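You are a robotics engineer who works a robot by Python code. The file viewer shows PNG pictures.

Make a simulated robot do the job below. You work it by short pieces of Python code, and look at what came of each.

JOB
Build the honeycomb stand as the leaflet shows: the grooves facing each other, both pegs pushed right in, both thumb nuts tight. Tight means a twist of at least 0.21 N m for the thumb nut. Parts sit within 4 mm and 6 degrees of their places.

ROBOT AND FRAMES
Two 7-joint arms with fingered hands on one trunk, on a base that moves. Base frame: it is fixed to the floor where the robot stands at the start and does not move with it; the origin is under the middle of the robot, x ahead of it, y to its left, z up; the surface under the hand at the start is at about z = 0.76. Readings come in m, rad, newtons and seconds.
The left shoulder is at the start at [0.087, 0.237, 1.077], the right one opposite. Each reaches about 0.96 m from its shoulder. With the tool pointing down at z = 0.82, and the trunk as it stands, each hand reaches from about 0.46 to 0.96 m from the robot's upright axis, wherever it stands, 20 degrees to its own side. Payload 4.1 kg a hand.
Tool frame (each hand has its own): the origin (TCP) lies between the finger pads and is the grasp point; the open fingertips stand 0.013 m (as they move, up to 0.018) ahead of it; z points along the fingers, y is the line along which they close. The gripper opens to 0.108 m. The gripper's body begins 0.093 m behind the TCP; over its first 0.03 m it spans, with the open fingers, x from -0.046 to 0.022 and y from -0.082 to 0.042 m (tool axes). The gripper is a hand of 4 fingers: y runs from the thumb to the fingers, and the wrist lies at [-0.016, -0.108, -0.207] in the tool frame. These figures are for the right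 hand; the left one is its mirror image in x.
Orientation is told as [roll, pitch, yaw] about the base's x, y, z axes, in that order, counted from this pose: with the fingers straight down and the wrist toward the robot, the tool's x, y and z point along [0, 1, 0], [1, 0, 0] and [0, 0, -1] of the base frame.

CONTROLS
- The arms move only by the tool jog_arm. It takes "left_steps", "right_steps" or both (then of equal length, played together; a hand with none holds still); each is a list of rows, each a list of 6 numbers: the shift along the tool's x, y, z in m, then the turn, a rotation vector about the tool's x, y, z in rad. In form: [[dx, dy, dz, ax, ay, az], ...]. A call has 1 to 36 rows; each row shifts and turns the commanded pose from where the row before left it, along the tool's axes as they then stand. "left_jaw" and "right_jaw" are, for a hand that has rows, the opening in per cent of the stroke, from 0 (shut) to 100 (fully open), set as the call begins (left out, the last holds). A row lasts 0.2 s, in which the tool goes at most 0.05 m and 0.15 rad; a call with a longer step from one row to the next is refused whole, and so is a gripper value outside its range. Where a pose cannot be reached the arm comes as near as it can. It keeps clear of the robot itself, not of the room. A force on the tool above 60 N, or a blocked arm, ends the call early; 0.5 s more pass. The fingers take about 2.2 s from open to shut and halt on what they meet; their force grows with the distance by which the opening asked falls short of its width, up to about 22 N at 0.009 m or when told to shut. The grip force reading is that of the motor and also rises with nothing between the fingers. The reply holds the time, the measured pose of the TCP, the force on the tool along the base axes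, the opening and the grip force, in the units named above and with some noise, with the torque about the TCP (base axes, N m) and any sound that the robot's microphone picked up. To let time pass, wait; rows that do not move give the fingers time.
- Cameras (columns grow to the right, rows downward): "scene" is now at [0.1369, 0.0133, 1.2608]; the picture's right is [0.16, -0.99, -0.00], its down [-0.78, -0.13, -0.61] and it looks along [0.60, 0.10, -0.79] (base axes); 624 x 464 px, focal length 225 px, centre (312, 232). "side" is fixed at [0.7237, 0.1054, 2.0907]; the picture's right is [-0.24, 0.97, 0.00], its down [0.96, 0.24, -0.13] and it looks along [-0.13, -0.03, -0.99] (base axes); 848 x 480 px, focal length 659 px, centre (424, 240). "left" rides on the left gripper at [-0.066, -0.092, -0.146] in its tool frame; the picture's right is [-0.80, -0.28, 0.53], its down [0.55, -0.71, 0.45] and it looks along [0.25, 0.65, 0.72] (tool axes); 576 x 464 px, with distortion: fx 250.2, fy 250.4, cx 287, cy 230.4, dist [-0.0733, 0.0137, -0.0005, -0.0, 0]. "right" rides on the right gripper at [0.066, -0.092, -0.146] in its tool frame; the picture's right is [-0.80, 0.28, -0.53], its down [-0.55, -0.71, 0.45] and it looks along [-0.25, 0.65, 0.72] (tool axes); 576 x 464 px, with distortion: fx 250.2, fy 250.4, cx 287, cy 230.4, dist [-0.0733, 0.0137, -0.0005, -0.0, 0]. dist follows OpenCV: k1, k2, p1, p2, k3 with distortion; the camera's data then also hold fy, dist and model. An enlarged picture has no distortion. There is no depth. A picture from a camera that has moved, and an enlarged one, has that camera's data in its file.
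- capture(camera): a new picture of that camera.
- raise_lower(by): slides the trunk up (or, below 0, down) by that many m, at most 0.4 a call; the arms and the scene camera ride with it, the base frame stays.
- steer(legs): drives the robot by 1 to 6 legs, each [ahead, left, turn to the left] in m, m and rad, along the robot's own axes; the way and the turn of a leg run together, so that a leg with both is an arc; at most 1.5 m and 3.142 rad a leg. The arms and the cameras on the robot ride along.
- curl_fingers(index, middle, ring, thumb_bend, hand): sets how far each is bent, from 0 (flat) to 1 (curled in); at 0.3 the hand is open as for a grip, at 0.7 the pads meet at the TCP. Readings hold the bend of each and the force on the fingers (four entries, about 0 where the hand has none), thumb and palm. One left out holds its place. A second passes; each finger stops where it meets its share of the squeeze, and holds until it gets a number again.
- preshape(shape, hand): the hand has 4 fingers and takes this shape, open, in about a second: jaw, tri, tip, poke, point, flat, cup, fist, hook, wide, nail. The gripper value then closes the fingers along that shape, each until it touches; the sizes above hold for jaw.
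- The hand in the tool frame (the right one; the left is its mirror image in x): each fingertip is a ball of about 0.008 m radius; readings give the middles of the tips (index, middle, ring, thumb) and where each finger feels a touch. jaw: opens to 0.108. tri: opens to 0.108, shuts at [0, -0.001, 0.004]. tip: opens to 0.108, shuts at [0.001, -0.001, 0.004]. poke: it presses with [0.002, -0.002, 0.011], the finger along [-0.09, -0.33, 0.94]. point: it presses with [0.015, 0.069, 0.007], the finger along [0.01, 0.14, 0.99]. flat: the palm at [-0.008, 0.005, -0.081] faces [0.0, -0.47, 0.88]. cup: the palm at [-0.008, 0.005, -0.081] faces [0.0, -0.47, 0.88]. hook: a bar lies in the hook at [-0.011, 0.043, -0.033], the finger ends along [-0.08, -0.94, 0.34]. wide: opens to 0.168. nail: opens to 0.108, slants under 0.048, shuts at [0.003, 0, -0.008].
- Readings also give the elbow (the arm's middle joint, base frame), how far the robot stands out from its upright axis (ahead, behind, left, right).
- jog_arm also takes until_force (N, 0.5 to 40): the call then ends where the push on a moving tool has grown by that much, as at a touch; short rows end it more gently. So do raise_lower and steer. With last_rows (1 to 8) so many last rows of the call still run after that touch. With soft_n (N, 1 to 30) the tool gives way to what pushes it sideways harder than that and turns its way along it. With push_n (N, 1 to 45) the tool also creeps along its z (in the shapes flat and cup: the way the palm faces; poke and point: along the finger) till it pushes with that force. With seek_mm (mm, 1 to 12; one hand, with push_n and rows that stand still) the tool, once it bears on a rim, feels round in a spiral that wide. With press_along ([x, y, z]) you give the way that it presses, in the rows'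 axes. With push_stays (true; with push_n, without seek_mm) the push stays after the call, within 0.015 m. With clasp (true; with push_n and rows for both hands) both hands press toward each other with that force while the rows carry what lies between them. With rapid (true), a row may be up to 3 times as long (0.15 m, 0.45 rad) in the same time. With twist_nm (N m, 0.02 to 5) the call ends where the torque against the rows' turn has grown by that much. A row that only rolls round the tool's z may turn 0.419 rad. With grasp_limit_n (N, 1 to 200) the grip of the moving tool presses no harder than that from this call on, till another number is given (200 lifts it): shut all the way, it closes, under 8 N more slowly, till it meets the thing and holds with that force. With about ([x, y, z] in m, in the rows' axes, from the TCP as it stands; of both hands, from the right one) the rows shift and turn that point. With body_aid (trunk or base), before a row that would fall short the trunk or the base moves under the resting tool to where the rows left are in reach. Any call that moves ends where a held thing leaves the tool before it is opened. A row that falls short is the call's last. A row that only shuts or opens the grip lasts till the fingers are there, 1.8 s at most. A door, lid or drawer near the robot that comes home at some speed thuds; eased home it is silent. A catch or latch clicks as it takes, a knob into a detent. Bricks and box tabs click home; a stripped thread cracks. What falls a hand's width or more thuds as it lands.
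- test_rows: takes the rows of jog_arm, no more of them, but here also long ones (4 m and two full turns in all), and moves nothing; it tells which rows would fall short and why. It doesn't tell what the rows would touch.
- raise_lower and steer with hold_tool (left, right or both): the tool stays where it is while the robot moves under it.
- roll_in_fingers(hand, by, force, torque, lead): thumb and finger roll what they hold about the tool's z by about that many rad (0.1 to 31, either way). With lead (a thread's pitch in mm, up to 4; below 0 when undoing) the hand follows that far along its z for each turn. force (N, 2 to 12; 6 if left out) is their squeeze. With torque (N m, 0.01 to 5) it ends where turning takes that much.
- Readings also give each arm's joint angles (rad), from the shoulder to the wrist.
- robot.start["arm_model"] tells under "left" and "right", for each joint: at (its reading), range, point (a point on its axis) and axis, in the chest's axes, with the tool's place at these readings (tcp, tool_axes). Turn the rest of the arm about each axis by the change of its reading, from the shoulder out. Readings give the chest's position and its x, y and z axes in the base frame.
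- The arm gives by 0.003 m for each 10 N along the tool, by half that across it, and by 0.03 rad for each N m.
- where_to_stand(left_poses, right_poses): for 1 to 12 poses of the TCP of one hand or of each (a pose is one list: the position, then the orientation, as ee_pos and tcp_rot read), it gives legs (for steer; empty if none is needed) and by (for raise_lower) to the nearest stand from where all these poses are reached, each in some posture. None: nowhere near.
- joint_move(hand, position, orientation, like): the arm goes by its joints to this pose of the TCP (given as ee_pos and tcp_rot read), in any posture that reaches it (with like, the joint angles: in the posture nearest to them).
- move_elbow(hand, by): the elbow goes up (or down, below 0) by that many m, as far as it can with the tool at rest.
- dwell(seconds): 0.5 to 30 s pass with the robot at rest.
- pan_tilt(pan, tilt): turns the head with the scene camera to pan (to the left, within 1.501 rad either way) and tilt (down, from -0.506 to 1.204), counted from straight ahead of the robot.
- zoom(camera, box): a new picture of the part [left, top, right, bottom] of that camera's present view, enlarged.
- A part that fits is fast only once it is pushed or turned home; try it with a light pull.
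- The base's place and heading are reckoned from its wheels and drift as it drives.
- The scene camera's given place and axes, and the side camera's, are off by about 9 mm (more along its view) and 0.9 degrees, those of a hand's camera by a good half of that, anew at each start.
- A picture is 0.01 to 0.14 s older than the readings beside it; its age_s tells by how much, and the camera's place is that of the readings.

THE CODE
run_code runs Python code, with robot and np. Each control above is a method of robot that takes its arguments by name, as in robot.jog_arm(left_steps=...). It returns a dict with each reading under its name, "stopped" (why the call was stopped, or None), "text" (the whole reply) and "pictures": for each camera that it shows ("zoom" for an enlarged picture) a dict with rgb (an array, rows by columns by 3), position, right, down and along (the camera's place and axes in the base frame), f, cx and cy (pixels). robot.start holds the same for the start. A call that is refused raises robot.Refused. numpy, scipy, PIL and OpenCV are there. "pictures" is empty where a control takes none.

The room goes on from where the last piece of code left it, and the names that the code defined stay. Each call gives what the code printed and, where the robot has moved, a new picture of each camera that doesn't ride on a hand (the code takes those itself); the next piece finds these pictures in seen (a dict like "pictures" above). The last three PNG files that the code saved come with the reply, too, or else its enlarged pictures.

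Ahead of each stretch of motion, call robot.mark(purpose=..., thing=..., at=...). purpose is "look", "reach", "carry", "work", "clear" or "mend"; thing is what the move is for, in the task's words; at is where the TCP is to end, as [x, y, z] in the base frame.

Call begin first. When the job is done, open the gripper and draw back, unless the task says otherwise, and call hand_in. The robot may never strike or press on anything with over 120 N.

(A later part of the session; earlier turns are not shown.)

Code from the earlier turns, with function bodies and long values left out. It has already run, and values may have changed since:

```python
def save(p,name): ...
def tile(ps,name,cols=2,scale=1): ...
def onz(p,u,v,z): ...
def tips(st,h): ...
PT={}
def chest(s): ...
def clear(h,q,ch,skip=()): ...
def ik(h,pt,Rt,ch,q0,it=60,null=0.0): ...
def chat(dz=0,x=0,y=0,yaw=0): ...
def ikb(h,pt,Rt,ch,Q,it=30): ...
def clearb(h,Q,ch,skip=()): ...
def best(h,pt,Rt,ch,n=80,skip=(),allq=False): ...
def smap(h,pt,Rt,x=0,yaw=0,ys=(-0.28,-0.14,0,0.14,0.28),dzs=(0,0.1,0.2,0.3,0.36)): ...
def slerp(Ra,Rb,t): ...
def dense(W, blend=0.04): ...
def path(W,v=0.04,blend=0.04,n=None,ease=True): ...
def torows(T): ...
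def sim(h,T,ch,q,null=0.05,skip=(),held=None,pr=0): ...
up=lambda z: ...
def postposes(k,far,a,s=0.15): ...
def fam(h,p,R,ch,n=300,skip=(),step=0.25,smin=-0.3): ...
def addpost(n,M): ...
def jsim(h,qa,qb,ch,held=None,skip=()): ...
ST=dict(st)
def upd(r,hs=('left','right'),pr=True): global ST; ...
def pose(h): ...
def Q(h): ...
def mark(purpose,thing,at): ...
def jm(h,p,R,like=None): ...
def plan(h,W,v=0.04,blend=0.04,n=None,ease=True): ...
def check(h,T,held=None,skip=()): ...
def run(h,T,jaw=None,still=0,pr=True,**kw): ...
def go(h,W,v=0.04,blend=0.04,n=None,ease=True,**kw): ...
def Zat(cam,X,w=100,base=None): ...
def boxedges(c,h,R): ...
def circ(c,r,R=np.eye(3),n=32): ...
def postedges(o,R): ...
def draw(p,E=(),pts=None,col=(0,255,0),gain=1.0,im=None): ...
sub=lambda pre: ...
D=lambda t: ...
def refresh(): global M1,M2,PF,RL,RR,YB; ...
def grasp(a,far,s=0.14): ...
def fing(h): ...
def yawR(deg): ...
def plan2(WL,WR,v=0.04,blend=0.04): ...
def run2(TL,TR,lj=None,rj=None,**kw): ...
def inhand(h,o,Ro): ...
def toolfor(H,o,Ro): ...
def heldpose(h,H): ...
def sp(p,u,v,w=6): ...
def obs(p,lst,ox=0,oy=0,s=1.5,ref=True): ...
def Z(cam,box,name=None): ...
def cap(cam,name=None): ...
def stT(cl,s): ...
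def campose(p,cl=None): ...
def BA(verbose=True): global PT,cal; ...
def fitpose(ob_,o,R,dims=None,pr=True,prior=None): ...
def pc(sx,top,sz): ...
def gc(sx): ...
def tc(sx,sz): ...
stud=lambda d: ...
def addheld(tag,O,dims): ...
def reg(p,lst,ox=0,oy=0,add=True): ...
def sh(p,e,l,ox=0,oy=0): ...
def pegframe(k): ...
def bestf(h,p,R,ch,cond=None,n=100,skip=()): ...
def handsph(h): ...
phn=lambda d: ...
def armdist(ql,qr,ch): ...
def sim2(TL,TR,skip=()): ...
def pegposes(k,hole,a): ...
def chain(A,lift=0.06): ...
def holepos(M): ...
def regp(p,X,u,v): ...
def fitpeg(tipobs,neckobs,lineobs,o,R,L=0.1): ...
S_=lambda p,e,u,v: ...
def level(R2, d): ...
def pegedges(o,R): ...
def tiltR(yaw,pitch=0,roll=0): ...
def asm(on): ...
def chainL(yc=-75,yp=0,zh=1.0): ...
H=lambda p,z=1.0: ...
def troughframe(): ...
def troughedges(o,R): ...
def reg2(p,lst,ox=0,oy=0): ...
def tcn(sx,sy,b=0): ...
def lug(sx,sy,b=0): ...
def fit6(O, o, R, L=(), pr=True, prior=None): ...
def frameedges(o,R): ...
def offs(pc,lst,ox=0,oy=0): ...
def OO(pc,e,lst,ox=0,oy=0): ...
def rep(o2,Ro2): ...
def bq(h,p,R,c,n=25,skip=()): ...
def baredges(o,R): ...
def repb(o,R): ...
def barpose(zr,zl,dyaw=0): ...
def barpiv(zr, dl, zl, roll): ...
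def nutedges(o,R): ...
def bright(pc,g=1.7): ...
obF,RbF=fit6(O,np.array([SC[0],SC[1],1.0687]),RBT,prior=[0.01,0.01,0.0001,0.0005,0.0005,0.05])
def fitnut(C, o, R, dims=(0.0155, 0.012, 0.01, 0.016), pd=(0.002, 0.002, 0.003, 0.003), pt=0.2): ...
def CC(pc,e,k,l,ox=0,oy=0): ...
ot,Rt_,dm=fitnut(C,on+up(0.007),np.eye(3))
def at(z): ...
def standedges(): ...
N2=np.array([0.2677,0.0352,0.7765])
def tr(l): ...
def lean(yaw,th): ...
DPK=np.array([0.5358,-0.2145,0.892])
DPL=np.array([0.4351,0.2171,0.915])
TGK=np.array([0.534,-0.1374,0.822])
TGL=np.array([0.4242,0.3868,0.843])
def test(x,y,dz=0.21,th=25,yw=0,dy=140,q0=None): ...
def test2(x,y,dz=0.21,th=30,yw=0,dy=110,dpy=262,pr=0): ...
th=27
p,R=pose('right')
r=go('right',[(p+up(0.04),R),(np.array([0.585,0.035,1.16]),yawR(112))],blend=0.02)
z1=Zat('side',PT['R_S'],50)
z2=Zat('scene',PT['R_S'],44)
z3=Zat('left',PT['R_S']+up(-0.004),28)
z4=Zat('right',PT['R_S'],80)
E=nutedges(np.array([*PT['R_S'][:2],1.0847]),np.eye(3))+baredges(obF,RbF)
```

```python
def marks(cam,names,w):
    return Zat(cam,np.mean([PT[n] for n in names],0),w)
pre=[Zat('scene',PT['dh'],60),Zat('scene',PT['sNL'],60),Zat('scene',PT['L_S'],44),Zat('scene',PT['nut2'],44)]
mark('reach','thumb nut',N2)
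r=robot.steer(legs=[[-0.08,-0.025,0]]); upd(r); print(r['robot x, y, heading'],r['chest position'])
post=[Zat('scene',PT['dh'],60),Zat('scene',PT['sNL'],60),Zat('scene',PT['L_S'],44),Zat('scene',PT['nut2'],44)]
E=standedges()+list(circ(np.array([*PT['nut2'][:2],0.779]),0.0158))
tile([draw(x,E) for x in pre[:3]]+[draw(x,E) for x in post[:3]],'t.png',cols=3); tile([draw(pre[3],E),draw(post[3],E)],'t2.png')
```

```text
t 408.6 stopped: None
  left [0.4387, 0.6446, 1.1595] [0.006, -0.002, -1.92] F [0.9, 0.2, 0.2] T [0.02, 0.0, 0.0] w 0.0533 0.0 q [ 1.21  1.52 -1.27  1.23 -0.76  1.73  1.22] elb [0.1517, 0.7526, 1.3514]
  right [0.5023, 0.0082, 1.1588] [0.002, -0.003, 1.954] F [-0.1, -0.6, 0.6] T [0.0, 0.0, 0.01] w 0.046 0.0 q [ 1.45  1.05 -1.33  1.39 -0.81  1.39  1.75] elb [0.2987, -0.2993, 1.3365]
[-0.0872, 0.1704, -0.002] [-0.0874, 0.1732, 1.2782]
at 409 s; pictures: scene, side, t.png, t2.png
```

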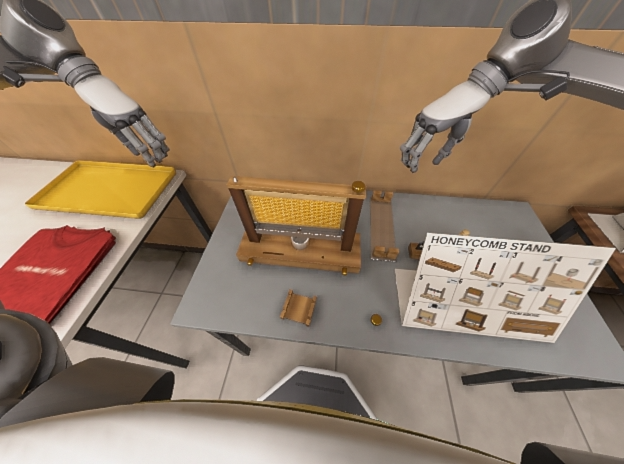

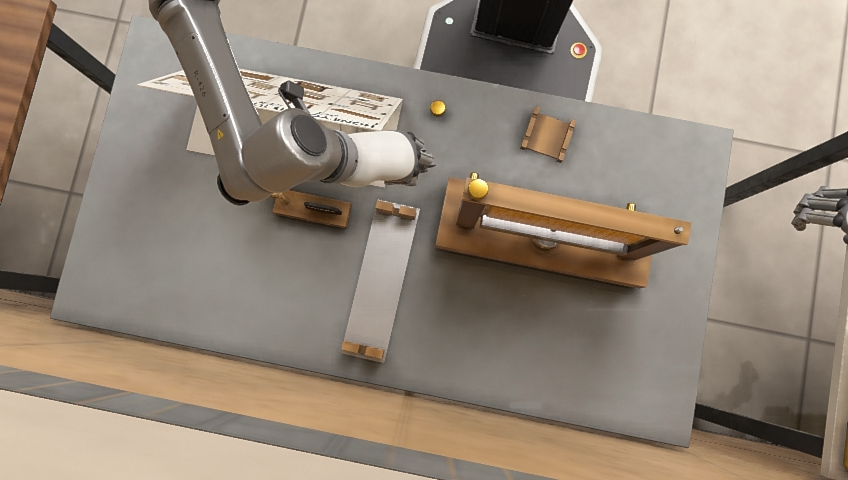

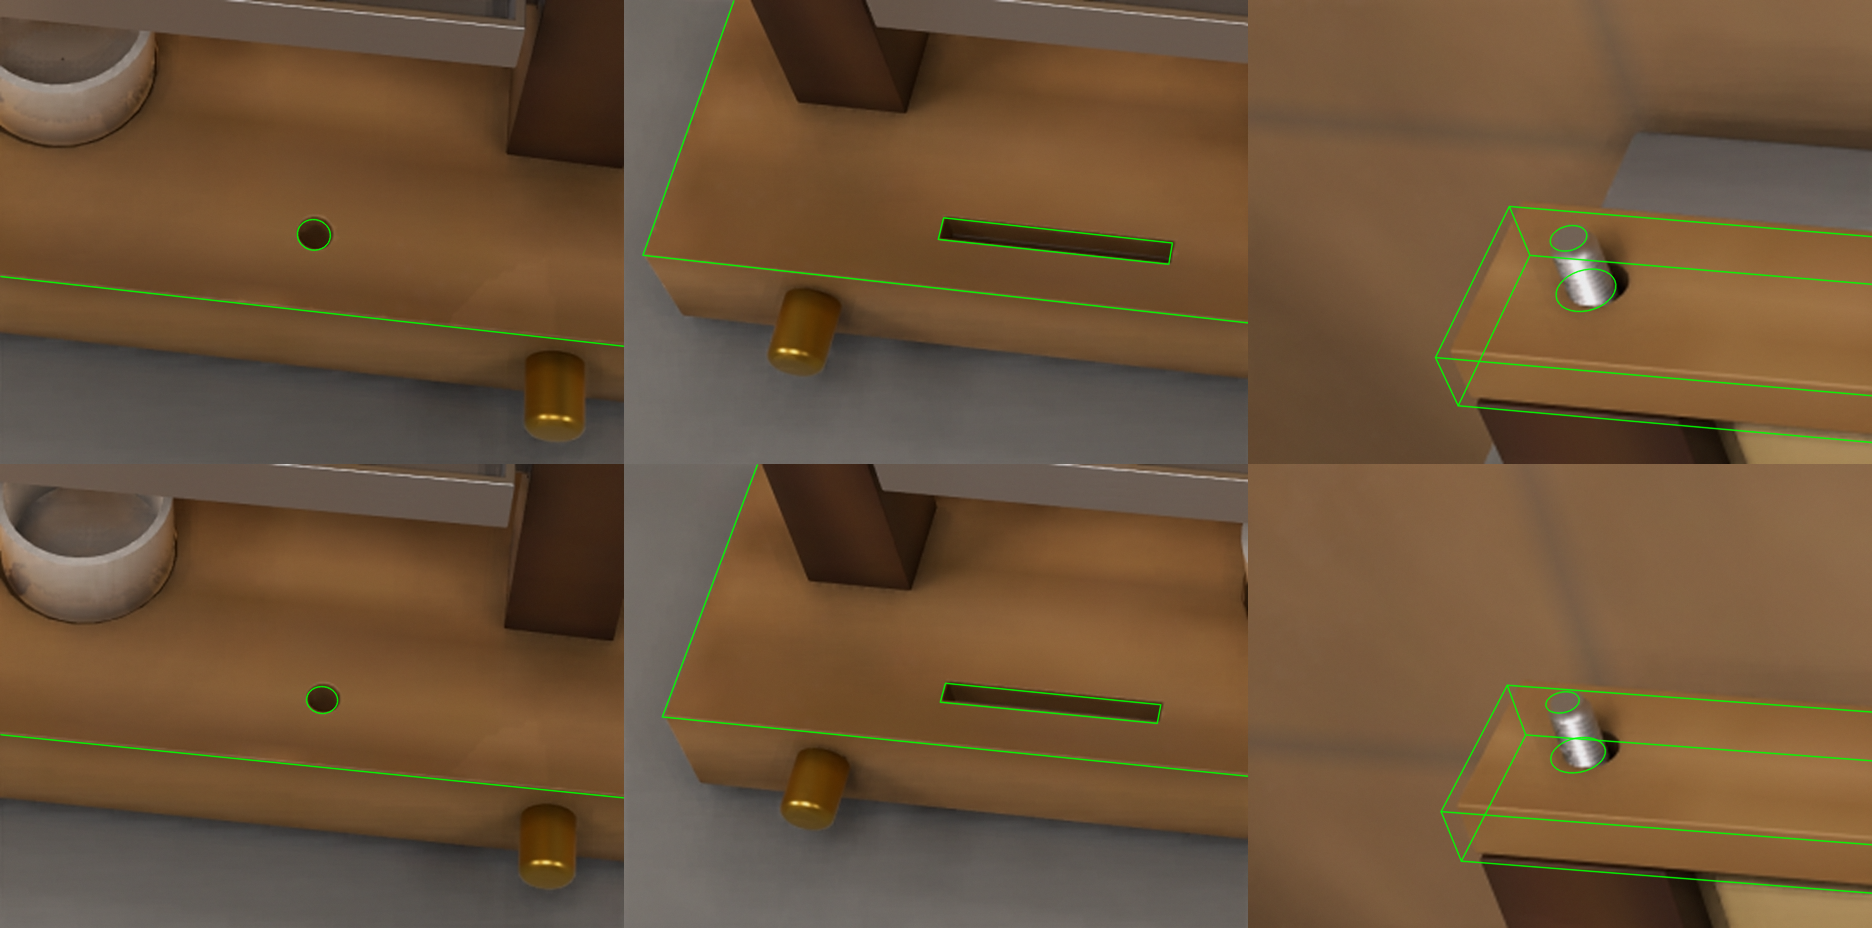

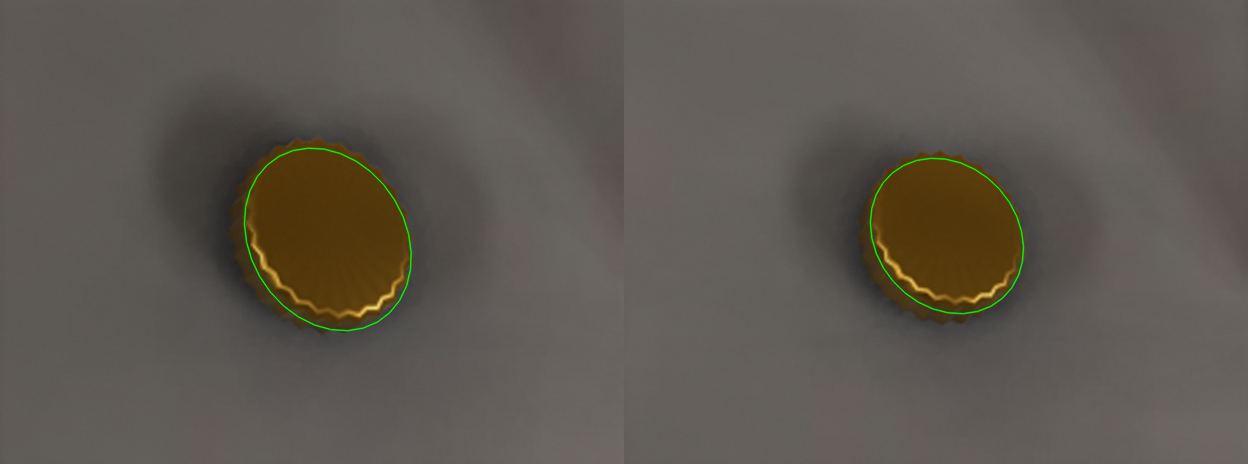

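```python
ch=chest(ST); qL=Q('left'); pL,RL=pose('left')
N2=np.array([0.2694,0.0352,0.7765])
SLp=np.array([0.4765,0.4632,1.11])
for yw in (-60,-75,-90):
    Rn2=yawR(yw)
    W=[(pL,RL),(np.array([0.33,0.42,1.10]),yawR(-95)),(N2+np.array([0.01,0.04,0.13]),Rn2),(N2+up(0.06),Rn2),(N2,Rn2)]
    q,o=sim('left',path(W),ch,qL,null=0); print(yw,'rows',q.round(2),o)
    for seed in ([1.08,0.33,-1.96,1.93,0.13,-0.81,1.27],[1.35,0.2,-2.2,1.85,0,-0.7,1.7]):
        qn,ok=ik('left',N2,Rn2,ch,np.array(seed))
        qh,o=sim('left',path([(N2,Rn2),(N2+up(0.06),Rn2)]),ch,qn,null=0); print('  ',qh.round(2),o['clear'],o['margin'],jsim('left',qL,qh,ch))
        q,o=sim('left',path([(N2,Rn2),(N2+up(0.06),Rn2),(np.array([0.31,0.2,1.02]),yawR(yw-10)),(np.array([0.40,0.42,1.15]),yawR(-100)),(SLp+up(0.02),yawR(-110)),(SLp,yawR(-110))]),ch,qn,null=0,skip=('postLs',)); print('   back',q.round(2),o)
```

```text
-60 rows [ 1.59  0.03 -2.44  1.87 -0.12 -0.8   2.35] {'n': 23, 'bad': [13], 'clear': (0.043, 'leaf', 21, 22), 'margin': 0.07, 'held': (9,)}
   [ 1.12  0.35 -1.87  2.08  0.2  -1.06  1.37] (0.043, 'leaf', 21, 0) 0.43 {'clear': (-0.053, 'comb', 14, np.float64(0.54)), 'dev': np.float64(0.204), 'lo': array([0.27, 0.03, 0.84]), 'hi': array([0.54, 0.65, 1.16]), 'held': 9}
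   back [ 2.08  1.3  -2.51  2.35  1.29 -0.18 -0.39] {'n': 20, 'bad': [12, 13, 14, 15, 16, 17, 18, 19], 'clear': (0.026, 'topbar', 21, 19), 'margin': 0.03, 'held': (9,)}
   [ 1.42  0.27 -2.13  2.06  0.11 -0.92  1.79] (0.043, 'leaf', 21, 0) 0.39 {'clear': (-0.051, 'topbar', 14, np.float64(0.54)), 'dev': np.float64(0.191), 'lo': array([0.27, 0.02, 0.84]), 'hi': array([0.52, 0.65, 1.16]), 'held': 9}
   back [ 2.08  1.3  -2.51  2.35  1.31 -0.17 -0.42] {'n': 20, 'bad': [12, 13, 14, 15, 16, 17, 18, 19], 'clear': (0.026, 'topbar', 21, 19), 'margin': 0.04, 'held': (9,)}
-75 rows [ 1.71 -0.04 -2.54  1.76 -0.47 -0.59  2.61] {'n': 23, 'bad': [], 'clear': (0.04, 'leaf', 21, 22), 'margin': 0.02, 'held': (9,)}
   [ 1.24  0.37 -1.95  2.05  0.25 -0.79  1.24] (0.04, 'leaf', 21, 0) 0.46 {'clear': (-0.052, 'topbar', 12, np.float64(0.58)), 'dev': np.float64(0.196), 'lo': array([0.27, 0.03, 0.84]), 'hi': array([0.53, 0.65, 1.16]), 'held': 9}
   back [ 1.73  1.31 -1.75  1.7   2.55 -1.2  -1.47] {'n': 20, 'bad': [11], 'clear': (0.04, 'leaf', 21, 0), 'margin': 0.03, 'held': (9,)}
   [ 1.49  0.28 -2.18  2.    0.04 -0.65  1.7 ] (0.04, 'leaf', 21, 0) 0.36 {'clear': (-0.05, 'topbar', 14, np.float64(0.58)), 'dev': np.float64(0.177), 'lo': array([0.27, 0.03, 0.84]), 'hi': array([0.52, 0.65, 1.16]), 'held': 9}
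   back [ 1.93  1.23 -2.39  1.53 -0.25  1.14  1.12] {'n': 20, 'bad': [], 'clear': (0.04, 'leaf', 21, 0), 'margin': 0.06, 'held': (9,)}
-90 rows [ 0.69  0.32 -1.2   1.64 -2.21  0.93  2.83] {'n': 23, 'bad': [], 'clear': (0.038, 'leaf', 21, 22), 'margin': 0.03, 'held': (9,)}
   [ 1.37  0.36 -2.03  2.    0.3  -0.52  1.1 ] (0.038, 'leaf', 21, 0) 0.51 {'clear': (-0.05, 'topbar', 12, np.float64(0.62)), 'dev': np.float64(0.191), 'lo': array([0.27, 0.03, 0.84]), 'hi': array([0.52, 0.65, 1.16]), 'held': 9}
   back [ 1.97  1.21 -2.46  1.54 -0.2   1.13  1.08] {'n': 20, 'bad': [], 'clear': (0.038, 'leaf', 21, 0), 'margin': 0.03, 'held': (9,)}
   [ 1.54  0.28 -2.21  1.92 -0.05 -0.39  1.6 ] (0.038, 'leaf', 21, 0) 0.34 {'clear': (-0.047, 'comb', 14, np.float64(0.67)), 'dev': np.float64(0.164), 'lo': array([0.27, 0.03, 0.84]), 'hi': array([0.51, 0.65, 1.16]), 'held': 9}
   back [ 1.97  1.21 -2.45  1.54 -0.21  1.13  1.08] {'n': 20, 'bad': [], 'clear': (0.038, 'leaf', 21, 0), 'margin': 0.03, 'held': (9,)}
at 409 s; pictures: none, as the robot has not moved
```

```python
Rn2=yawR(-85)
qn,ok=ik('left',N2,Rn2,ch,np.array([1.3,0.3,-2.05,1.85,0.05,-0.55,1.45])); print(qn.round(2))
qh,o=sim('left',path([(N2,Rn2),(N2+up(0.07),Rn2)]),ch,qn,null=0); print(qh.round(2),o)
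for via,yv in [((0.30,0.40,1.08),-100),((0.30,0.30,1.08),-105),((0.30,0.22,1.05),-110),((0.28,0.25,1.0),-105),((0.32,0.30,1.14),-105),((0.30,0.15,1.0),-115)]:
    via=np.array(via)
    qv,o=sim('left',path([(pL,RL),(np.array([0.35,0.52,1.15]),yawR(-108)),(via,yawR(yv))]),ch,qL,null=0)
    j=jsim('left',qv,qh,ch)
    print(via,qv.round(2),o['bad'],o['clear'],o['margin'],'|',j['clear'],j['dev'],j['hi'])
```

```text
[ 1.31  0.28 -2.15  1.84  0.05 -0.49  1.39]
[ 1.47  0.33 -2.12  2.01  0.13 -0.53  1.42] {'n': 5, 'bad': [], 'clear': (0.038, 'leaf', 21, 0), 'margin': 0.42, 'held': (9,)}
[0.3  0.4  1.08] [ 1.13  1.56 -1.3   2.16 -0.95  0.95  1.96] [] (0.136, 'topbar', 20, 9) 0.28 | (0.041, 'topbar', 14, np.float64(0.42)) 0.118 [0.32 0.4  1.08]
[0.3  0.3  1.08] [ 1.28  1.28 -1.34  2.16 -1.09  0.91  2.24] [] (0.126, 'postLs', 14, 12) 0.28 | (0.053, 'topbar', 14, np.float64(0.42)) 0.124 [0.3  0.3  1.08]
[0.3  0.22 1.05] [ 1.34  1.01 -1.41  2.08 -1.2   0.86  2.36] [] (0.104, 'topbar', 14, 14) 0.28 | (0.052, 'topbar', 14, np.float64(0.33)) 0.125 [0.3  0.22 1.06]
[0.28 0.25 1.  ] [ 1.24  1.09 -1.47  2.15 -1.35  0.76  2.42] [] (0.07, 'topbar', 14, 14) 0.28 | (0.051, 'topbar', 14, np.float64(0.21)) 0.124 [0.28 0.25 1.02]
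[0.32 0.3  1.14] [ 1.37  1.29 -1.28  2.09 -0.97  1.01  2.23] [] (0.149, 'topbar', 21, 5) 0.28 | (0.052, 'topbar', 14, np.float64(0.5)) 0.127 [0.32 0.3  1.14]
[0.3  0.15 1.  ] [ 1.34  0.77 -1.48  1.93 -1.28  0.82  2.36] [] (0.054, 'topbar', 14, 16) 0.28 | (0.035, 'topbar', 14, np.float64(0.17)) 0.125 [0.3  0.15 1.01]
at 409 s; pictures: none, as the robot has not moved
```

```python
mark('reach','thumb nut',N2+up(0.07))
r=robot.preshape(shape='tri',hand='left'); upd(r,('left',),pr=False)
via=np.array([0.31,0.30,1.10]); Rv=yawR(-105)
r=go('left',[(np.array([0.35,0.52,1.15]),yawR(-108)),(via,Rv)],jaw=44)
ch=chest(ST); qh,ok=ik('left',N2+up(0.07),Rn2,ch,qh); j=jsim('left',Q('left'),qh,ch); print(qh.round(2),j)
if j['clear'][0]>0.03:
    r=jm('left',N2+up(0.07),Rn2,like=qh)
    a2=Zat('left',N2,100); a3=Zat('scene',N2,70)
    E=list(circ(np.array([N2[0],N2[1],0.779]),0.0158))
    tile([cap('left'),draw(a2,E),draw(a3,E)],'t.png',cols=3); print(r['left_fingertips'])
```

```text
t 413.0 stopped: None
  left [0.3109, 0.2957, 1.1001] [0.003, 0.002, -1.831] F [0.4, -0.1, -0.7] T [0.05, 0.0, 0.02] w 0.0468 0.0 q [ 1.32  1.28 -1.31  2.15 -1.05  0.94  2.26] elb [0.2323, 0.7089, 1.3287]
  | left joints allow a turn about the tool's z of: [4.189, -0.524]
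[ 1.48  0.34 -2.12  2.02  0.13 -0.53  1.43] {'clear': (0.054, 'topbar', 14, np.float64(0.46)), 'dev': np.float64(0.127), 'lo': array([0.27, 0.02, 0.85]), 'hi': array([0.31, 0.3 , 1.1 ]), 'held': 9}
t 415.9 stopped: None
  left [0.2696, 0.0352, 0.847] [-0.001, -0.001, -1.482] F [0.7, 0.8, 0.5] T [-0.01, 0.0, 0.0] w 0.0468 0.0 q [ 1.45  0.35 -2.1   2.04  0.16 -0.56  1.37] elb [0.3811, 0.4148, 1.2314]
[[-0.0088, 0.0315, 0.0044], [0.009, 0.032, 0.0031], [0.027, -0.0071, -0.0588], [0.0035, -0.032, 0.003]]
at 416 s; pictures: scene, side, t.png
```

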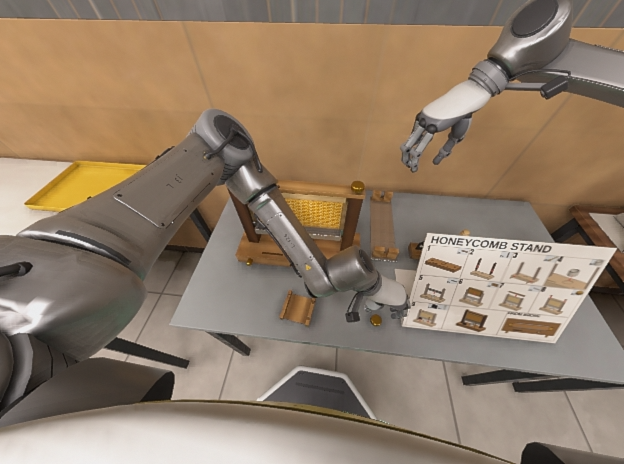

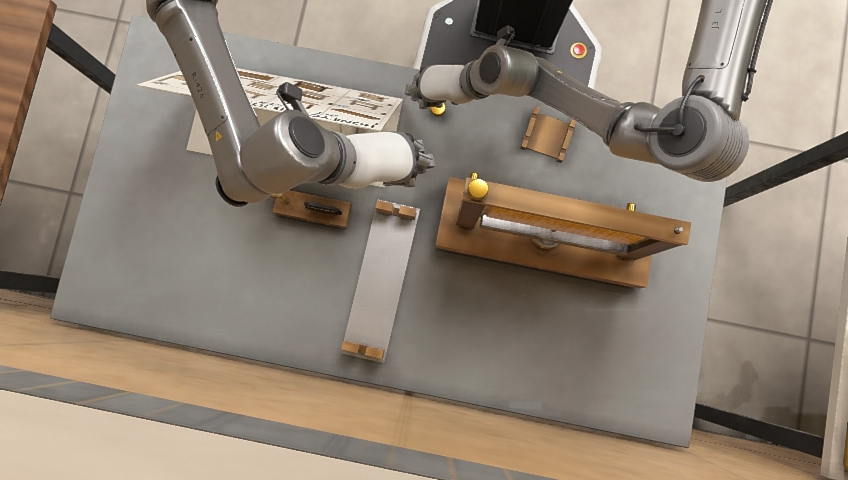

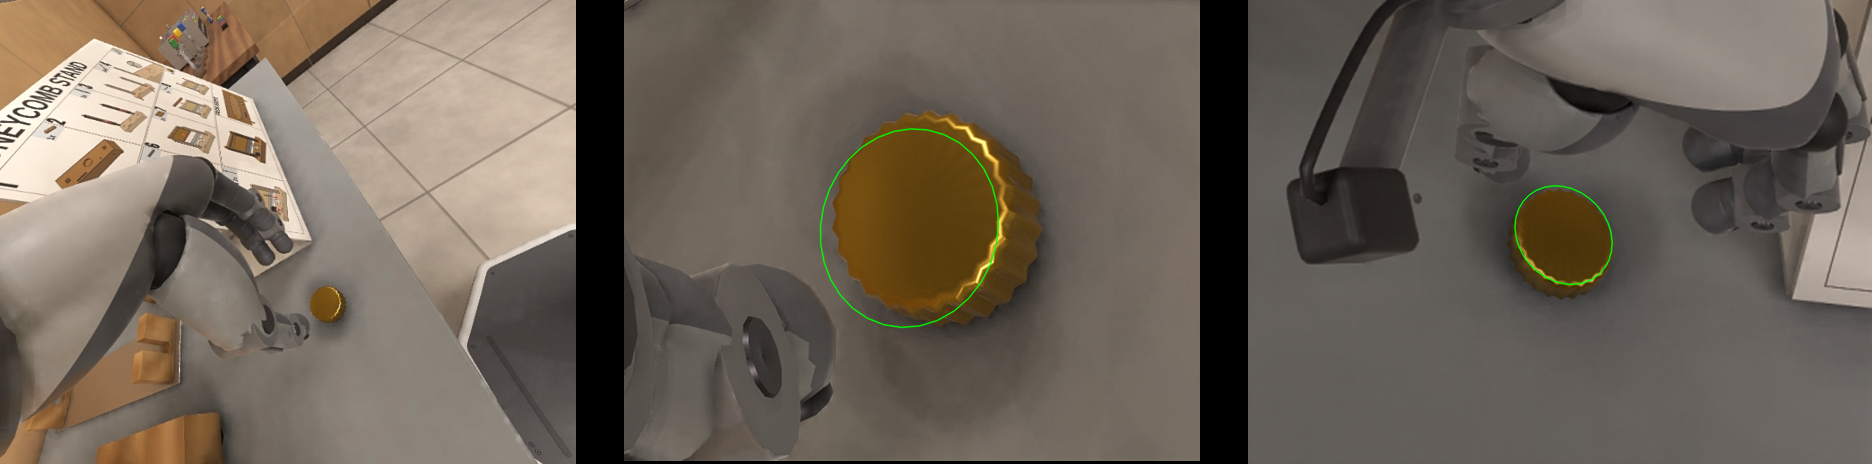

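```python
cN=onz(a2,297,213,0.779); print(cN)
f=Z('left',[220,180,370,370]); E=[]
for t in tips(ST,'left')[[0,1,3]]:
    d=t-f['position']; d/=np.linalg.norm(d); u=np.cross(d,[0,0,1.]); u/=np.linalg.norm(u); E+=list(circ(t,0.008,np.c_[u,np.cross(d,u),d]))
save(draw(bright(f,1.5),E),'t.png')
```

```text
[0.2663 0.0345 0.779 ]
at 416 s; pictures: t.png
```

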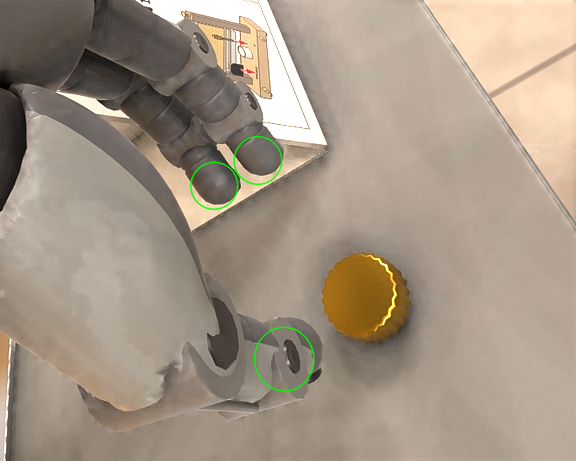

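```python
N2=np.array([0.2688,0.0340,0.7765])
mark('reach','thumb nut',N2)
r=go('left',[(N2+up(0.02),Rn2)],v=0.03)
r=go('left',[(N2,Rn2)],n=3,ease=False,until_force=3)
print(r['left_finger forces'],r['left_force']); print(tips(ST,'left'))
a2=Zat('left',N2,130); a3=Zat('scene',N2,60)
tile([a2,a3],'t.png')
```

```text
t 416.9 stopped: None
  left [0.2696, 0.0342, 0.7961] [-0.003, -0.001, -1.482] F [-0.2, 0.0, 0.5] T [0.01, 0.03, 0.0] w 0.0468 0.0 q [ 1.33  0.32 -2.11  1.92  0.11 -0.54  1.33] elb [0.3695, 0.4143, 1.1836]
  | left joints allow a turn about the tool's z of: [2.269, -1.745]
t 418.2 stopped: None
  left [0.2682, 0.0326, 0.7763] [0.006, 0.001, -1.481] F [-0.3, -0.7, 0.6] T [0.0, 0.0, -0.01] w 0.0468 0.0 q [ 1.28  0.3  -2.11  1.88  0.09 -0.54  1.31] elb [0.3612, 0.4149, 1.1655]
  | left joints allow a turn about the tool's z of: [2.269, -2.269]
[0.0, 0.0, 0.0, 0.0, 0.0, 0.1] [-0.3, -0.7, 0.6]
[[0.2623 0.0004 0.7718]
 [0.2801 0.0015 0.7732]
 [0.2941 0.042  0.8353]
 [0.2688 0.0648 0.7734]]
at 418 s; pictures: scene, side, t.png
```

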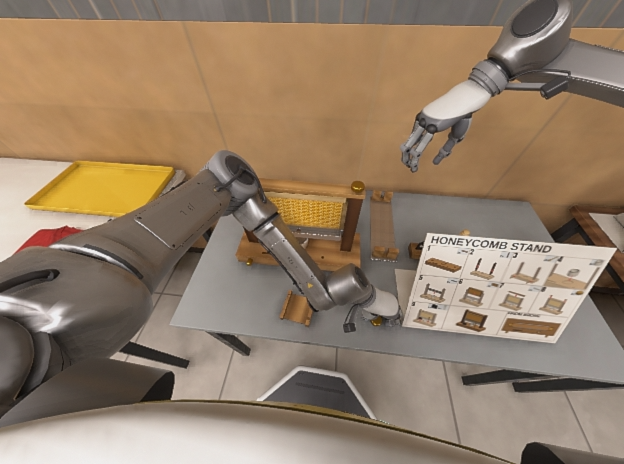

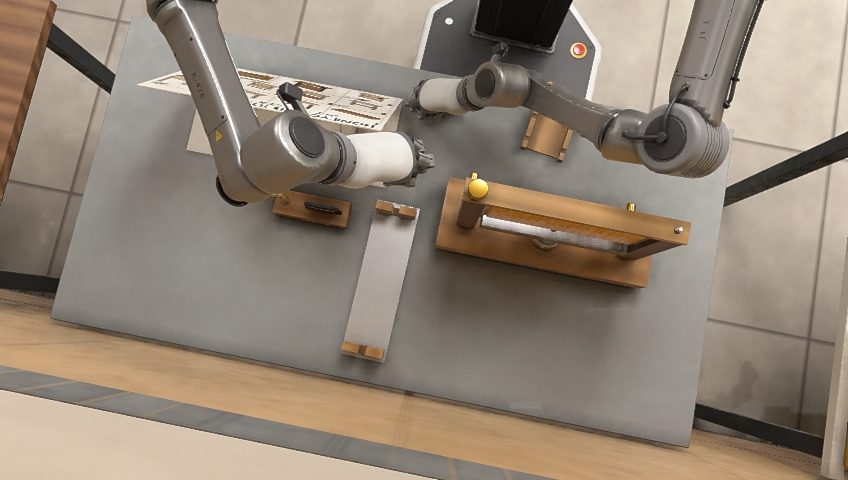

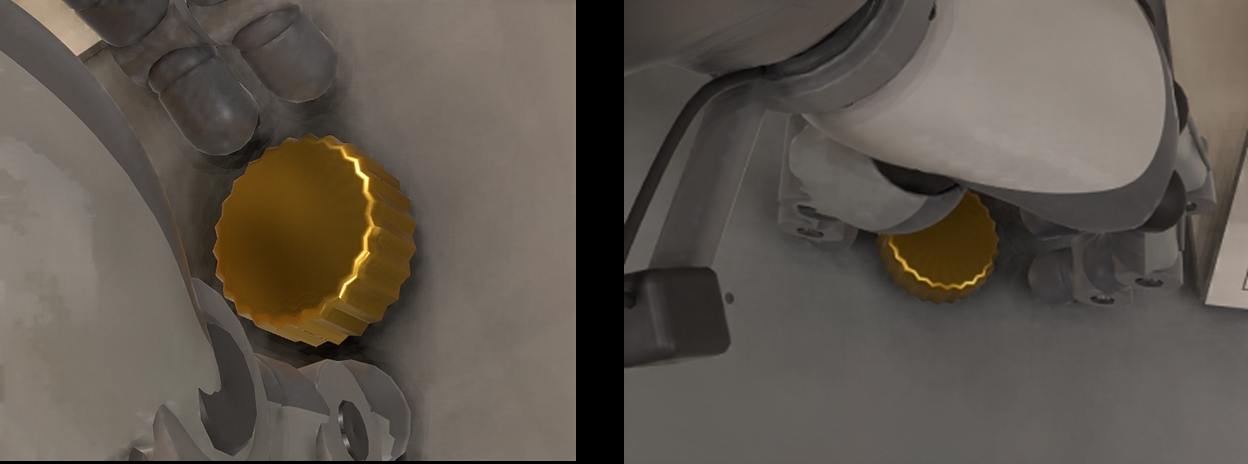

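```python
r=run('left',None,jaw=0,still=1,grasp_limit_n=12)
r=run('left',None,still=2)
print(r['left_finger forces'],r.get('left_touch'),r['left_fingertips'])
p,R=pose('left')
if min(r['left_finger forces'][0],r['left_finger forces'][1],r['left_finger forces'][4])>1.5:
    mark('carry','thumb nut',PT['L_S']+up(0.007))
    r=go('left',[(p+np.array([0.002,0.01,0.075]),R)],v=0.025,still=1)
    print(r['left_finger forces'],r.get('left_touch'),r['left_fingertips'])
p,R=pose('left')
a2=Zat('left',p,110); a3=Zat('scene',p,50); tile([a2,a3],'t.png')
ch=chest(ST); qa=Q('left')
for via,yv,seed in [((0.33,0.33,1.13),-110,[1.5,1.3,-1.6,2.0,-0.8,0.9,2.0]),((0.36,0.40,1.15),-120,[1.5,1.3,-1.6,1.9,-0.7,1.0,1.7]),((0.34,0.38,1.14),-110,[1.8,1.2,-2.1,2.0,-0.5,0.7,1.7])]:
    qv,ok=ik('left',np.array(via),yawR(yv),ch,np.array(seed)); j=jsim('left',qa,qv,ch); print(via,qv.round(2),j)
    q2,o=sim('left',path([(np.array(via),yawR(yv)),(SLp+up(0.03),yawR(-130)),(SLp,yawR(-130))]),ch,qv,null=0,skip=('postLs',)); print('   ',q2.round(2),o)
```

```text
t 419.9 stopped: None
  left [0.2684, 0.0331, 0.7766] [0.007, -0.001, -1.484] F [0.2, 0.6, -0.5] T [0.0, 0.01, 0.01] w 0.0234 12.5 q [ 1.28  0.3  -2.11  1.88  0.09 -0.54  1.31] elb [0.3632, 0.4144, 1.1632]
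  | left joints allow a turn about the tool's z of: [2.269, -2.269]
t 420.8 stopped: None
  left [0.2683, 0.033, 0.7765] [0.007, -0.001, -1.484] F [0.3, 0.1, -0.2] T [0.0, 0.0, 0.05] w 0.0234 11.7 q [ 1.28  0.3  -2.11  1.88  0.09 -0.54  1.31] elb [0.3632, 0.4144, 1.1632]
  | left joints allow a turn about the tool's z of: [2.269, -2.269]
[6.6, 5.2, 0.0, 0.0, 11.3, 0.1] [[-0.0083, 0.0141, 0.0045], [0.007, 0.0135, 0.004], None, [-0.0015, -0.016, 0.0029]] [[-0.01, 0.0193, 0.0035], [0.0087, 0.018, 0.0047], [0.027, -0.0047, -0.0703], [0.0007, -0.0219, 0.0032]]
t 422.4 stopped: None
  left [0.2715, 0.0443, 0.8526] [0.007, -0.003, -1.482] F [-0.1, -0.5, -1.4] T [-0.02, 0.0, -0.01] w 0.0233 12.0 q [ 1.45  0.38 -2.1   2.06  0.16 -0.57  1.36] elb [0.3815, 0.4238, 1.2353]
  | left joints allow a turn about the tool's z of: [2.269, -2.094]
[6.5, 5.1, 0.0, 0.0, 11.2, 0.1] [[-0.0082, 0.0138, 0.004], [0.0066, 0.013, 0.0038], None, [-0.0009, -0.0158, 0.0033]] [[-0.01, 0.0193, 0.0035], [0.0087, 0.018, 0.0047], [0.0271, -0.0048, -0.071], [0.0007, -0.0219, 0.0032]]
(0.33, 0.33, 1.13) [ 1.53  1.37 -1.57  2.06 -0.81  0.98  1.92] {'clear': (0.047, 'topbar', 14, np.float64(0.5)), 'dev': np.float64(0.101), 'lo': array([0.27, 0.04, 0.85]), 'hi': array([0.33, 0.33, 1.13]), 'held': 9}
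    [ 1.45  1.21 -1.58  1.34 -0.73  1.56  1.18] {'n': 9, 'bad': [], 'clear': (0.08, 'topbar', 21, 8), 'margin': 0.43, 'held': (9,)}
(0.36, 0.4, 1.15) [ 1.54  1.43 -1.59  1.89 -0.7   1.25  1.58] {'clear': (0.023, 'topbar', 14, np.float64(0.5)), 'dev': np.float64(0.105), 'lo': array([0.27, 0.04, 0.85]), 'hi': array([0.37, 0.4 , 1.15]), 'held': 9}
    [ 1.48  1.21 -1.63  1.35 -0.71  1.55  1.17] {'n': 7, 'bad': [], 'clear': (0.08, 'topbar', 21, 6), 'margin': 0.44, 'held': (9,)}
(0.34, 0.38, 1.14) [ 1.92  1.45 -2.11  2.04 -0.58  0.95  1.59] {'clear': (0.042, 'topbar', 14, np.float64(0.46)), 'dev': np.float64(0.077), 'lo': array([0.27, 0.04, 0.85]), 'hi': array([0.37, 0.38, 1.14]), 'held': 9}
    [ 1.74  1.19 -2.07  1.38 -0.48  1.42  1.01] {'n': 8, 'bad': [], 'clear': (0.08, 'topbar', 21, 7), 'margin': 0.45, 'held': (9,)}
at 422 s; pictures: scene, side, t.png
```

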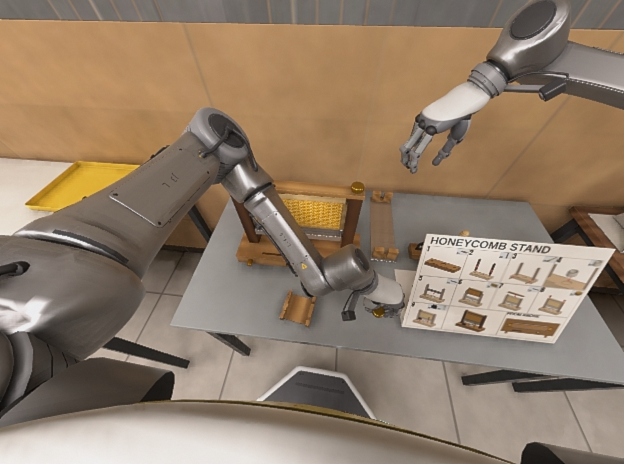

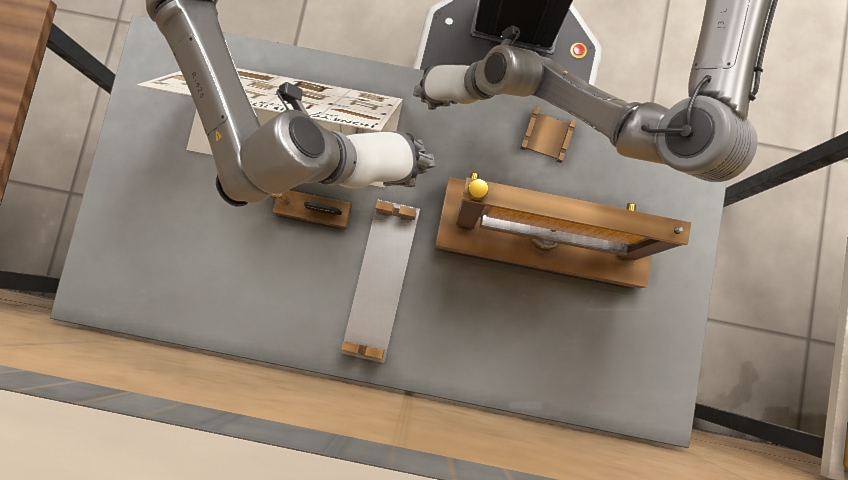

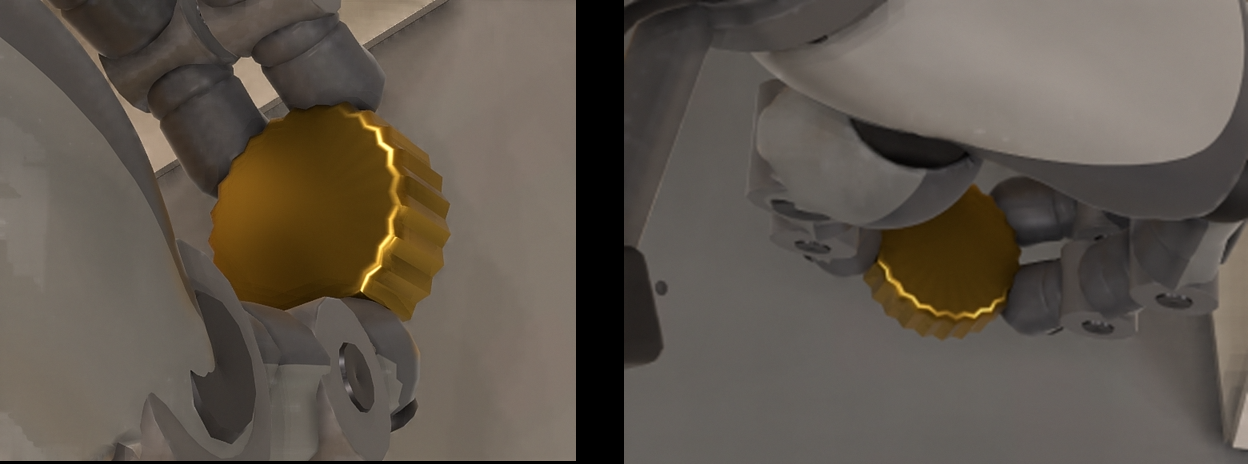

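```python
via=np.array([0.33,0.38,1.14]); Rv=yawR(-100)
qv,ok=ik('left',via,Rv,ch,np.array([1.92,1.45,-2.11,2.04,-0.58,0.95,1.59])); print(qv.round(2),jsim('left',qa,qv,ch))
for y0 in (-60,-70):
    q2,o=sim('left',path([(via,Rv),(SLp+up(0.03),yawR(y0)),(SLp,yawR(y0))]),ch,qv,null=0,skip=('postLs',)); print(y0,q2.round(2),o)
q=q2.copy(); P=SLp+up(-0.018)
for i in range(0,34):
    q,ok=ik('left',P,yawR(-70-8*i),ch,q,30,0)
    if i%3==0 or not ok: print(-70-8*i,ok,q.round(2),clear('left',q,ch,('postLs','topbar','postL')))
    if not ok: break
```

```text
[ 1.96  1.52 -2.15  2.12 -0.62  0.83  1.76] {'clear': (0.049, 'comb', 20, np.float64(0.42)), 'dev': np.float64(0.078), 'lo': array([0.27, 0.04, 0.85]), 'hi': array([0.37, 0.38, 1.14]), 'held': 9}
-60 [ 1.9   1.48 -2.25  1.81 -0.58  0.58  2.06] {'n': 10, 'bad': [], 'clear': (0.08, 'topbar', 21, 9), 'margin': 0.32, 'held': (9,)}
-70 [ 1.85  1.46 -2.19  1.75 -0.5   0.7   1.86] {'n': 8, 'bad': [], 'clear': (0.08, 'topbar', 21, 7), 'margin': 0.37, 'held': (9,)}
-70 True [ 1.81  1.45 -2.19  1.76 -0.49  0.67  1.83] (np.float64(0.07938906000747246), 'comb', 21)
-94 True [ 1.73  1.36 -2.1   1.6  -0.44  0.98  1.46] (np.float64(0.07906857120633312), 'comb', 21)
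-118 True [ 1.7   1.24 -2.06  1.45 -0.46  1.27  1.15] (np.float64(0.0790086122582827), 'comb', 21)
-142 True [ 1.7   1.13 -2.04  1.33 -0.55  1.51  0.85] (np.float64(0.07901383429288834), 'comb', 21)
-166 True [ 1.72  1.04 -2.04  1.27 -0.7   1.68  0.55] (np.float64(0.07911996250612993), 'comb', 21)
-190 True [ 1.76  0.98 -2.03  1.29 -0.88  1.77  0.25] (np.float64(0.07956972783367146), 'comb', 21)
-214 True [ 1.8   0.95 -2.02  1.37 -1.08  1.78 -0.03] (np.float64(0.08059191234551358), 'comb', 21)
-238 True [ 1.85  0.96 -2.02  1.51 -1.28  1.74 -0.3 ] (np.float64(0.08200344636049448), 'comb', 22)
-262 True [ 1.9   1.   -2.01  1.67 -1.48  1.65 -0.54] (np.float64(0.08200306812180833), 'comb', 22)
-286 True [ 1.93  1.07 -2.01  1.83 -1.68  1.52 -0.79] (np.float64(0.0820028510248508), 'comb', 22)
-310 True [ 1.96  1.17 -2.01  1.97 -1.86  1.35 -1.08] (np.float64(0.08200514671812026), 'comb', 22)
-334 True [ 1.96  1.3  -2.02  2.05 -1.98  1.12 -1.43] (np.float64(0.08259176469386473), 'comb', 22)
at 422 s; pictures: none, as the robot has not moved
```

```python
sL0=Zat('side',PT['L_S'],50)
r=jm('left',via,Rv,like=qv)
HNb=np.array([-0.0005,-0.0012,0.0145]); Rs=yawR(-64)
ps=PT['L_S']+up(0.005)-Rs@HNb
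r=go('left',[(ps+np.array([-0.01,-0.005,0.03]),Rs),(ps,Rs)],blend=0.02,still=2)
print(r['left_finger forces'],r.get('left_touch'))
p,R=pose('left'); on=p+R@(HNb-np.array([0,0,0.011]))
n1=Zat('left',on+up(-0.010),110); n2=Zat('scene',on+up(-0.010),34); n3=Zat('right',on+up(-0.012),36)
tile([bright(n1,1.4),bright(n2),bright(n3,1.3)],'t.png',cols=3); tile([sL0],'t2.png',cols=1)
```

```text
t 425.8 stopped: None
  left [0.3304, 0.38, 1.1394] [-0.001, 0.004, -1.747] F [-0.9, 0.2, -1.1] T [0.02, 0.0, 0.02] w 0.0233 12.0 q [ 1.95  1.53 -2.11  2.13 -0.65  0.85  1.79] elb [0.149, 0.7262, 1.4491]
t 428.3 stopped: None
  left [0.4767, 0.464, 1.1067] [-0.003, -0.004, -1.119] F [-0.8, 0.4, -1.3] T [0.01, 0.02, -0.02] w 0.0227 12.1 q [ 1.83  1.5  -2.15  1.8  -0.6   0.64  2.02] elb [0.165, 0.7258, 1.4286]
  | left joints allow a turn about the tool's z of: [5.585, -0.524]
[7.1, 5.3, 0.0, 0.0, 11.5, 0.0] [[-0.0075, 0.014, 0.0048], [0.007, 0.0125, 0.0038], None, [-0.001, -0.0161, 0.0031]]
at 428 s; pictures: scene, side, t.png, t2.png
```

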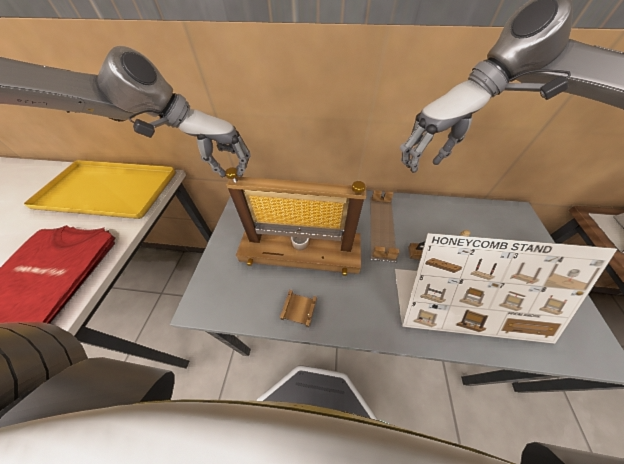

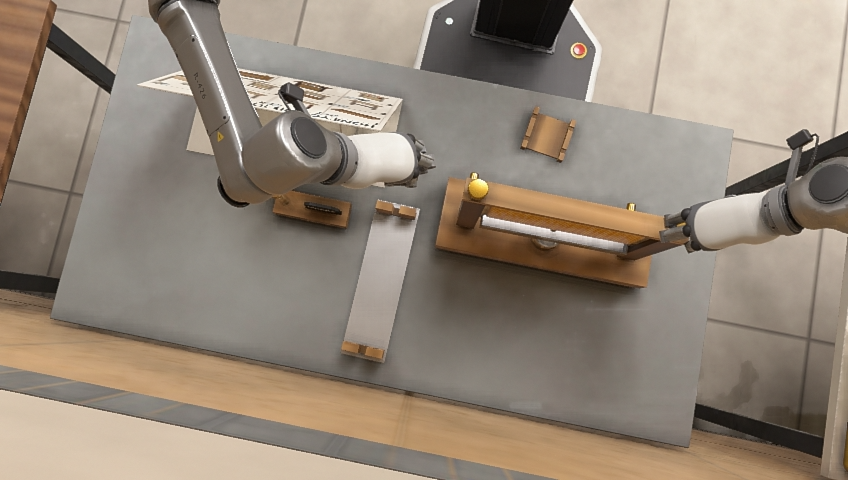

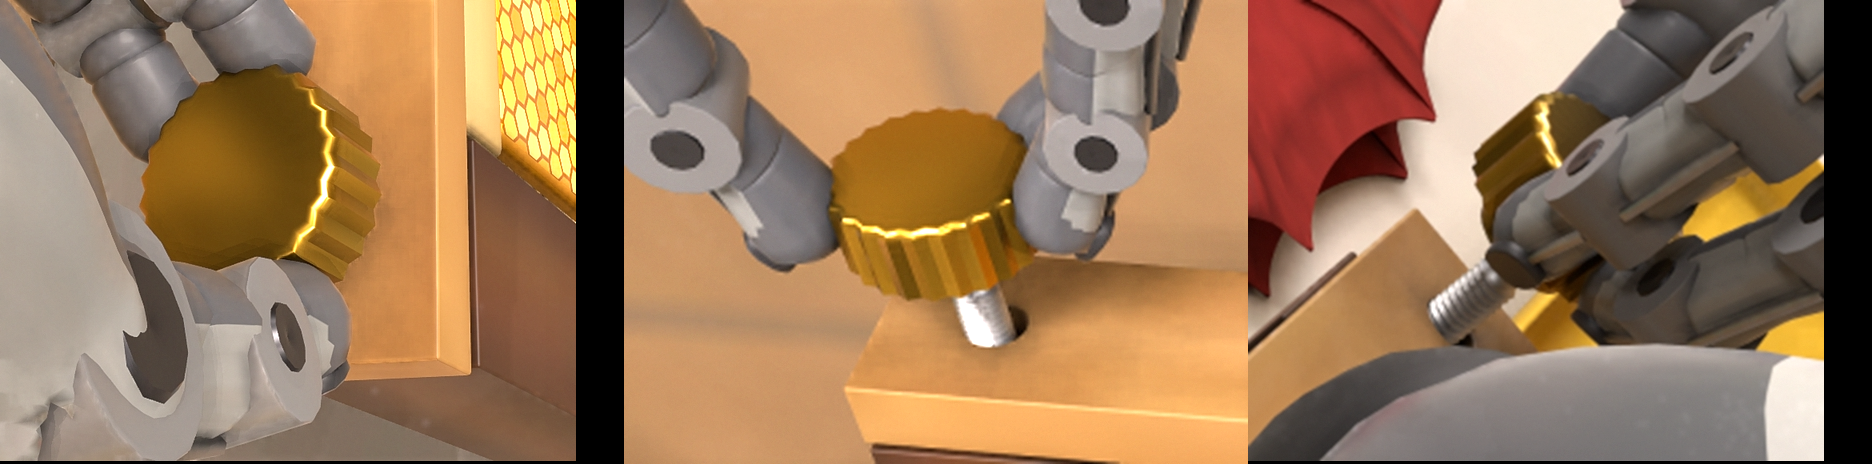

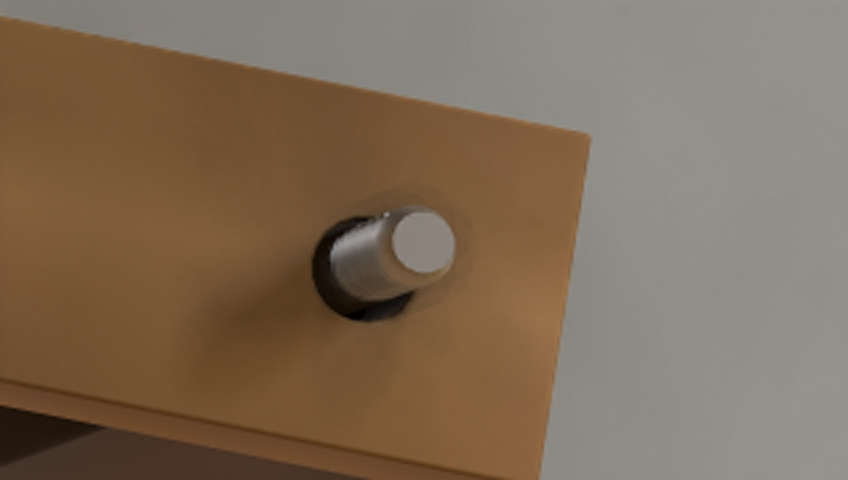

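```python
eL=offs(sL0,[('L_S',424,242)]); PT['bLN']=onz(sL0,591+eL[0]*sL0['f'],135+eL[1]*sL0['f'],1.0747); PT['bLNb']=PT['bLN']+up(-0.012); print(PT['bLN'])
e1=offs(n1,[('bLN',441,360),('bLNb',471,375)]); e2=offs(n2,[('bLN',845,387),('bLNb',868,441)],624); e3=offs(n3,[('bLN',1417,208)],1248)
C=CC(n1,e1,'t',[(266,65),(232,72),(180,98),(150,158),(140,192),(146,236),(300,76),(325,110),(336,150),(332,190),(318,232),(300,256)])+CC(n1,e1,'b',[(345,98),(370,140),(381,194),(377,218),(366,248),(345,277)])
C+=CC(n2,e2,'t',[(940,108),(972,110),(1000,122),(905,116),(870,131),(843,155),(831,180),(830,205),(850,226),(882,238),(918,240),(955,236),(985,222),(1010,204)],624)+CC(n2,e2,'b',[(848,268),(870,286),(895,296),(925,300),(957,298),(993,286),(1020,268)],624)
C+=CC(n3,e3,'t',[(1534,97),(1560,93),(1590,104),(1538,130),(1550,166)],1248)+CC(n3,e3,'b',[(1473,155),(1476,182)],1248)
ot,Rt_,_=fitnut(C,p+R@(HNb-np.array([0,0,0.017])),np.eye(3),dims=tuple(dm),pd=(0.0007,)*4,pt=0.1)
cb=ot-Rt_[:,2]*dm[3]; print('collar bottom rel. stud tip',((cb-PT['L_S'])*1000).round(1),'in hand',((cb-p)@R*1000).round(1))
```

```text
offs mm [0.2 0.1] spread [[0.0, 0.0]]
[0.4594 0.4816 1.0747]
offs mm [0.6 2. ] spread [[-0.3, -0.1], [0.3, 0.1]]
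offs mm [-0.6  0.3] spread [[0.0, -0.2], [-0.0, 0.2]]
offs mm [ 1.1 -0. ] spread [[0.0, 0.0]]
shift [-0.6 -1.8 -2.2] tilt deg [0.3 0.5] dims [16.1 11.8  8.8 17.1] res [-0.1 -0.4  0.7 -0.   0.4  0.2 -0.1 -0.7 -0.6 -0.6 -0.1 -0.   1.  -0.3 -0.  -0.   0.  -0.1  0.3  0.1 -0.6  0.  -0.1 -0.5 -0.8 -0.1  0.1  0.2  0.3  0.6  0.3
  0.   0.8  0.2  0.2  0.2  0.2 -0.1 -0.5  0.7  0.1  0.5 -0.3  0.1  0.2 -0.2  0.2 -0.1  0.   0.   0.   0.1]
collar bottom rel. stud tip [-1.6 -0.   3.1] in hand [-1.9 -0.1 16.8]
at 428 s; pictures: none, as the robot has not moved
```

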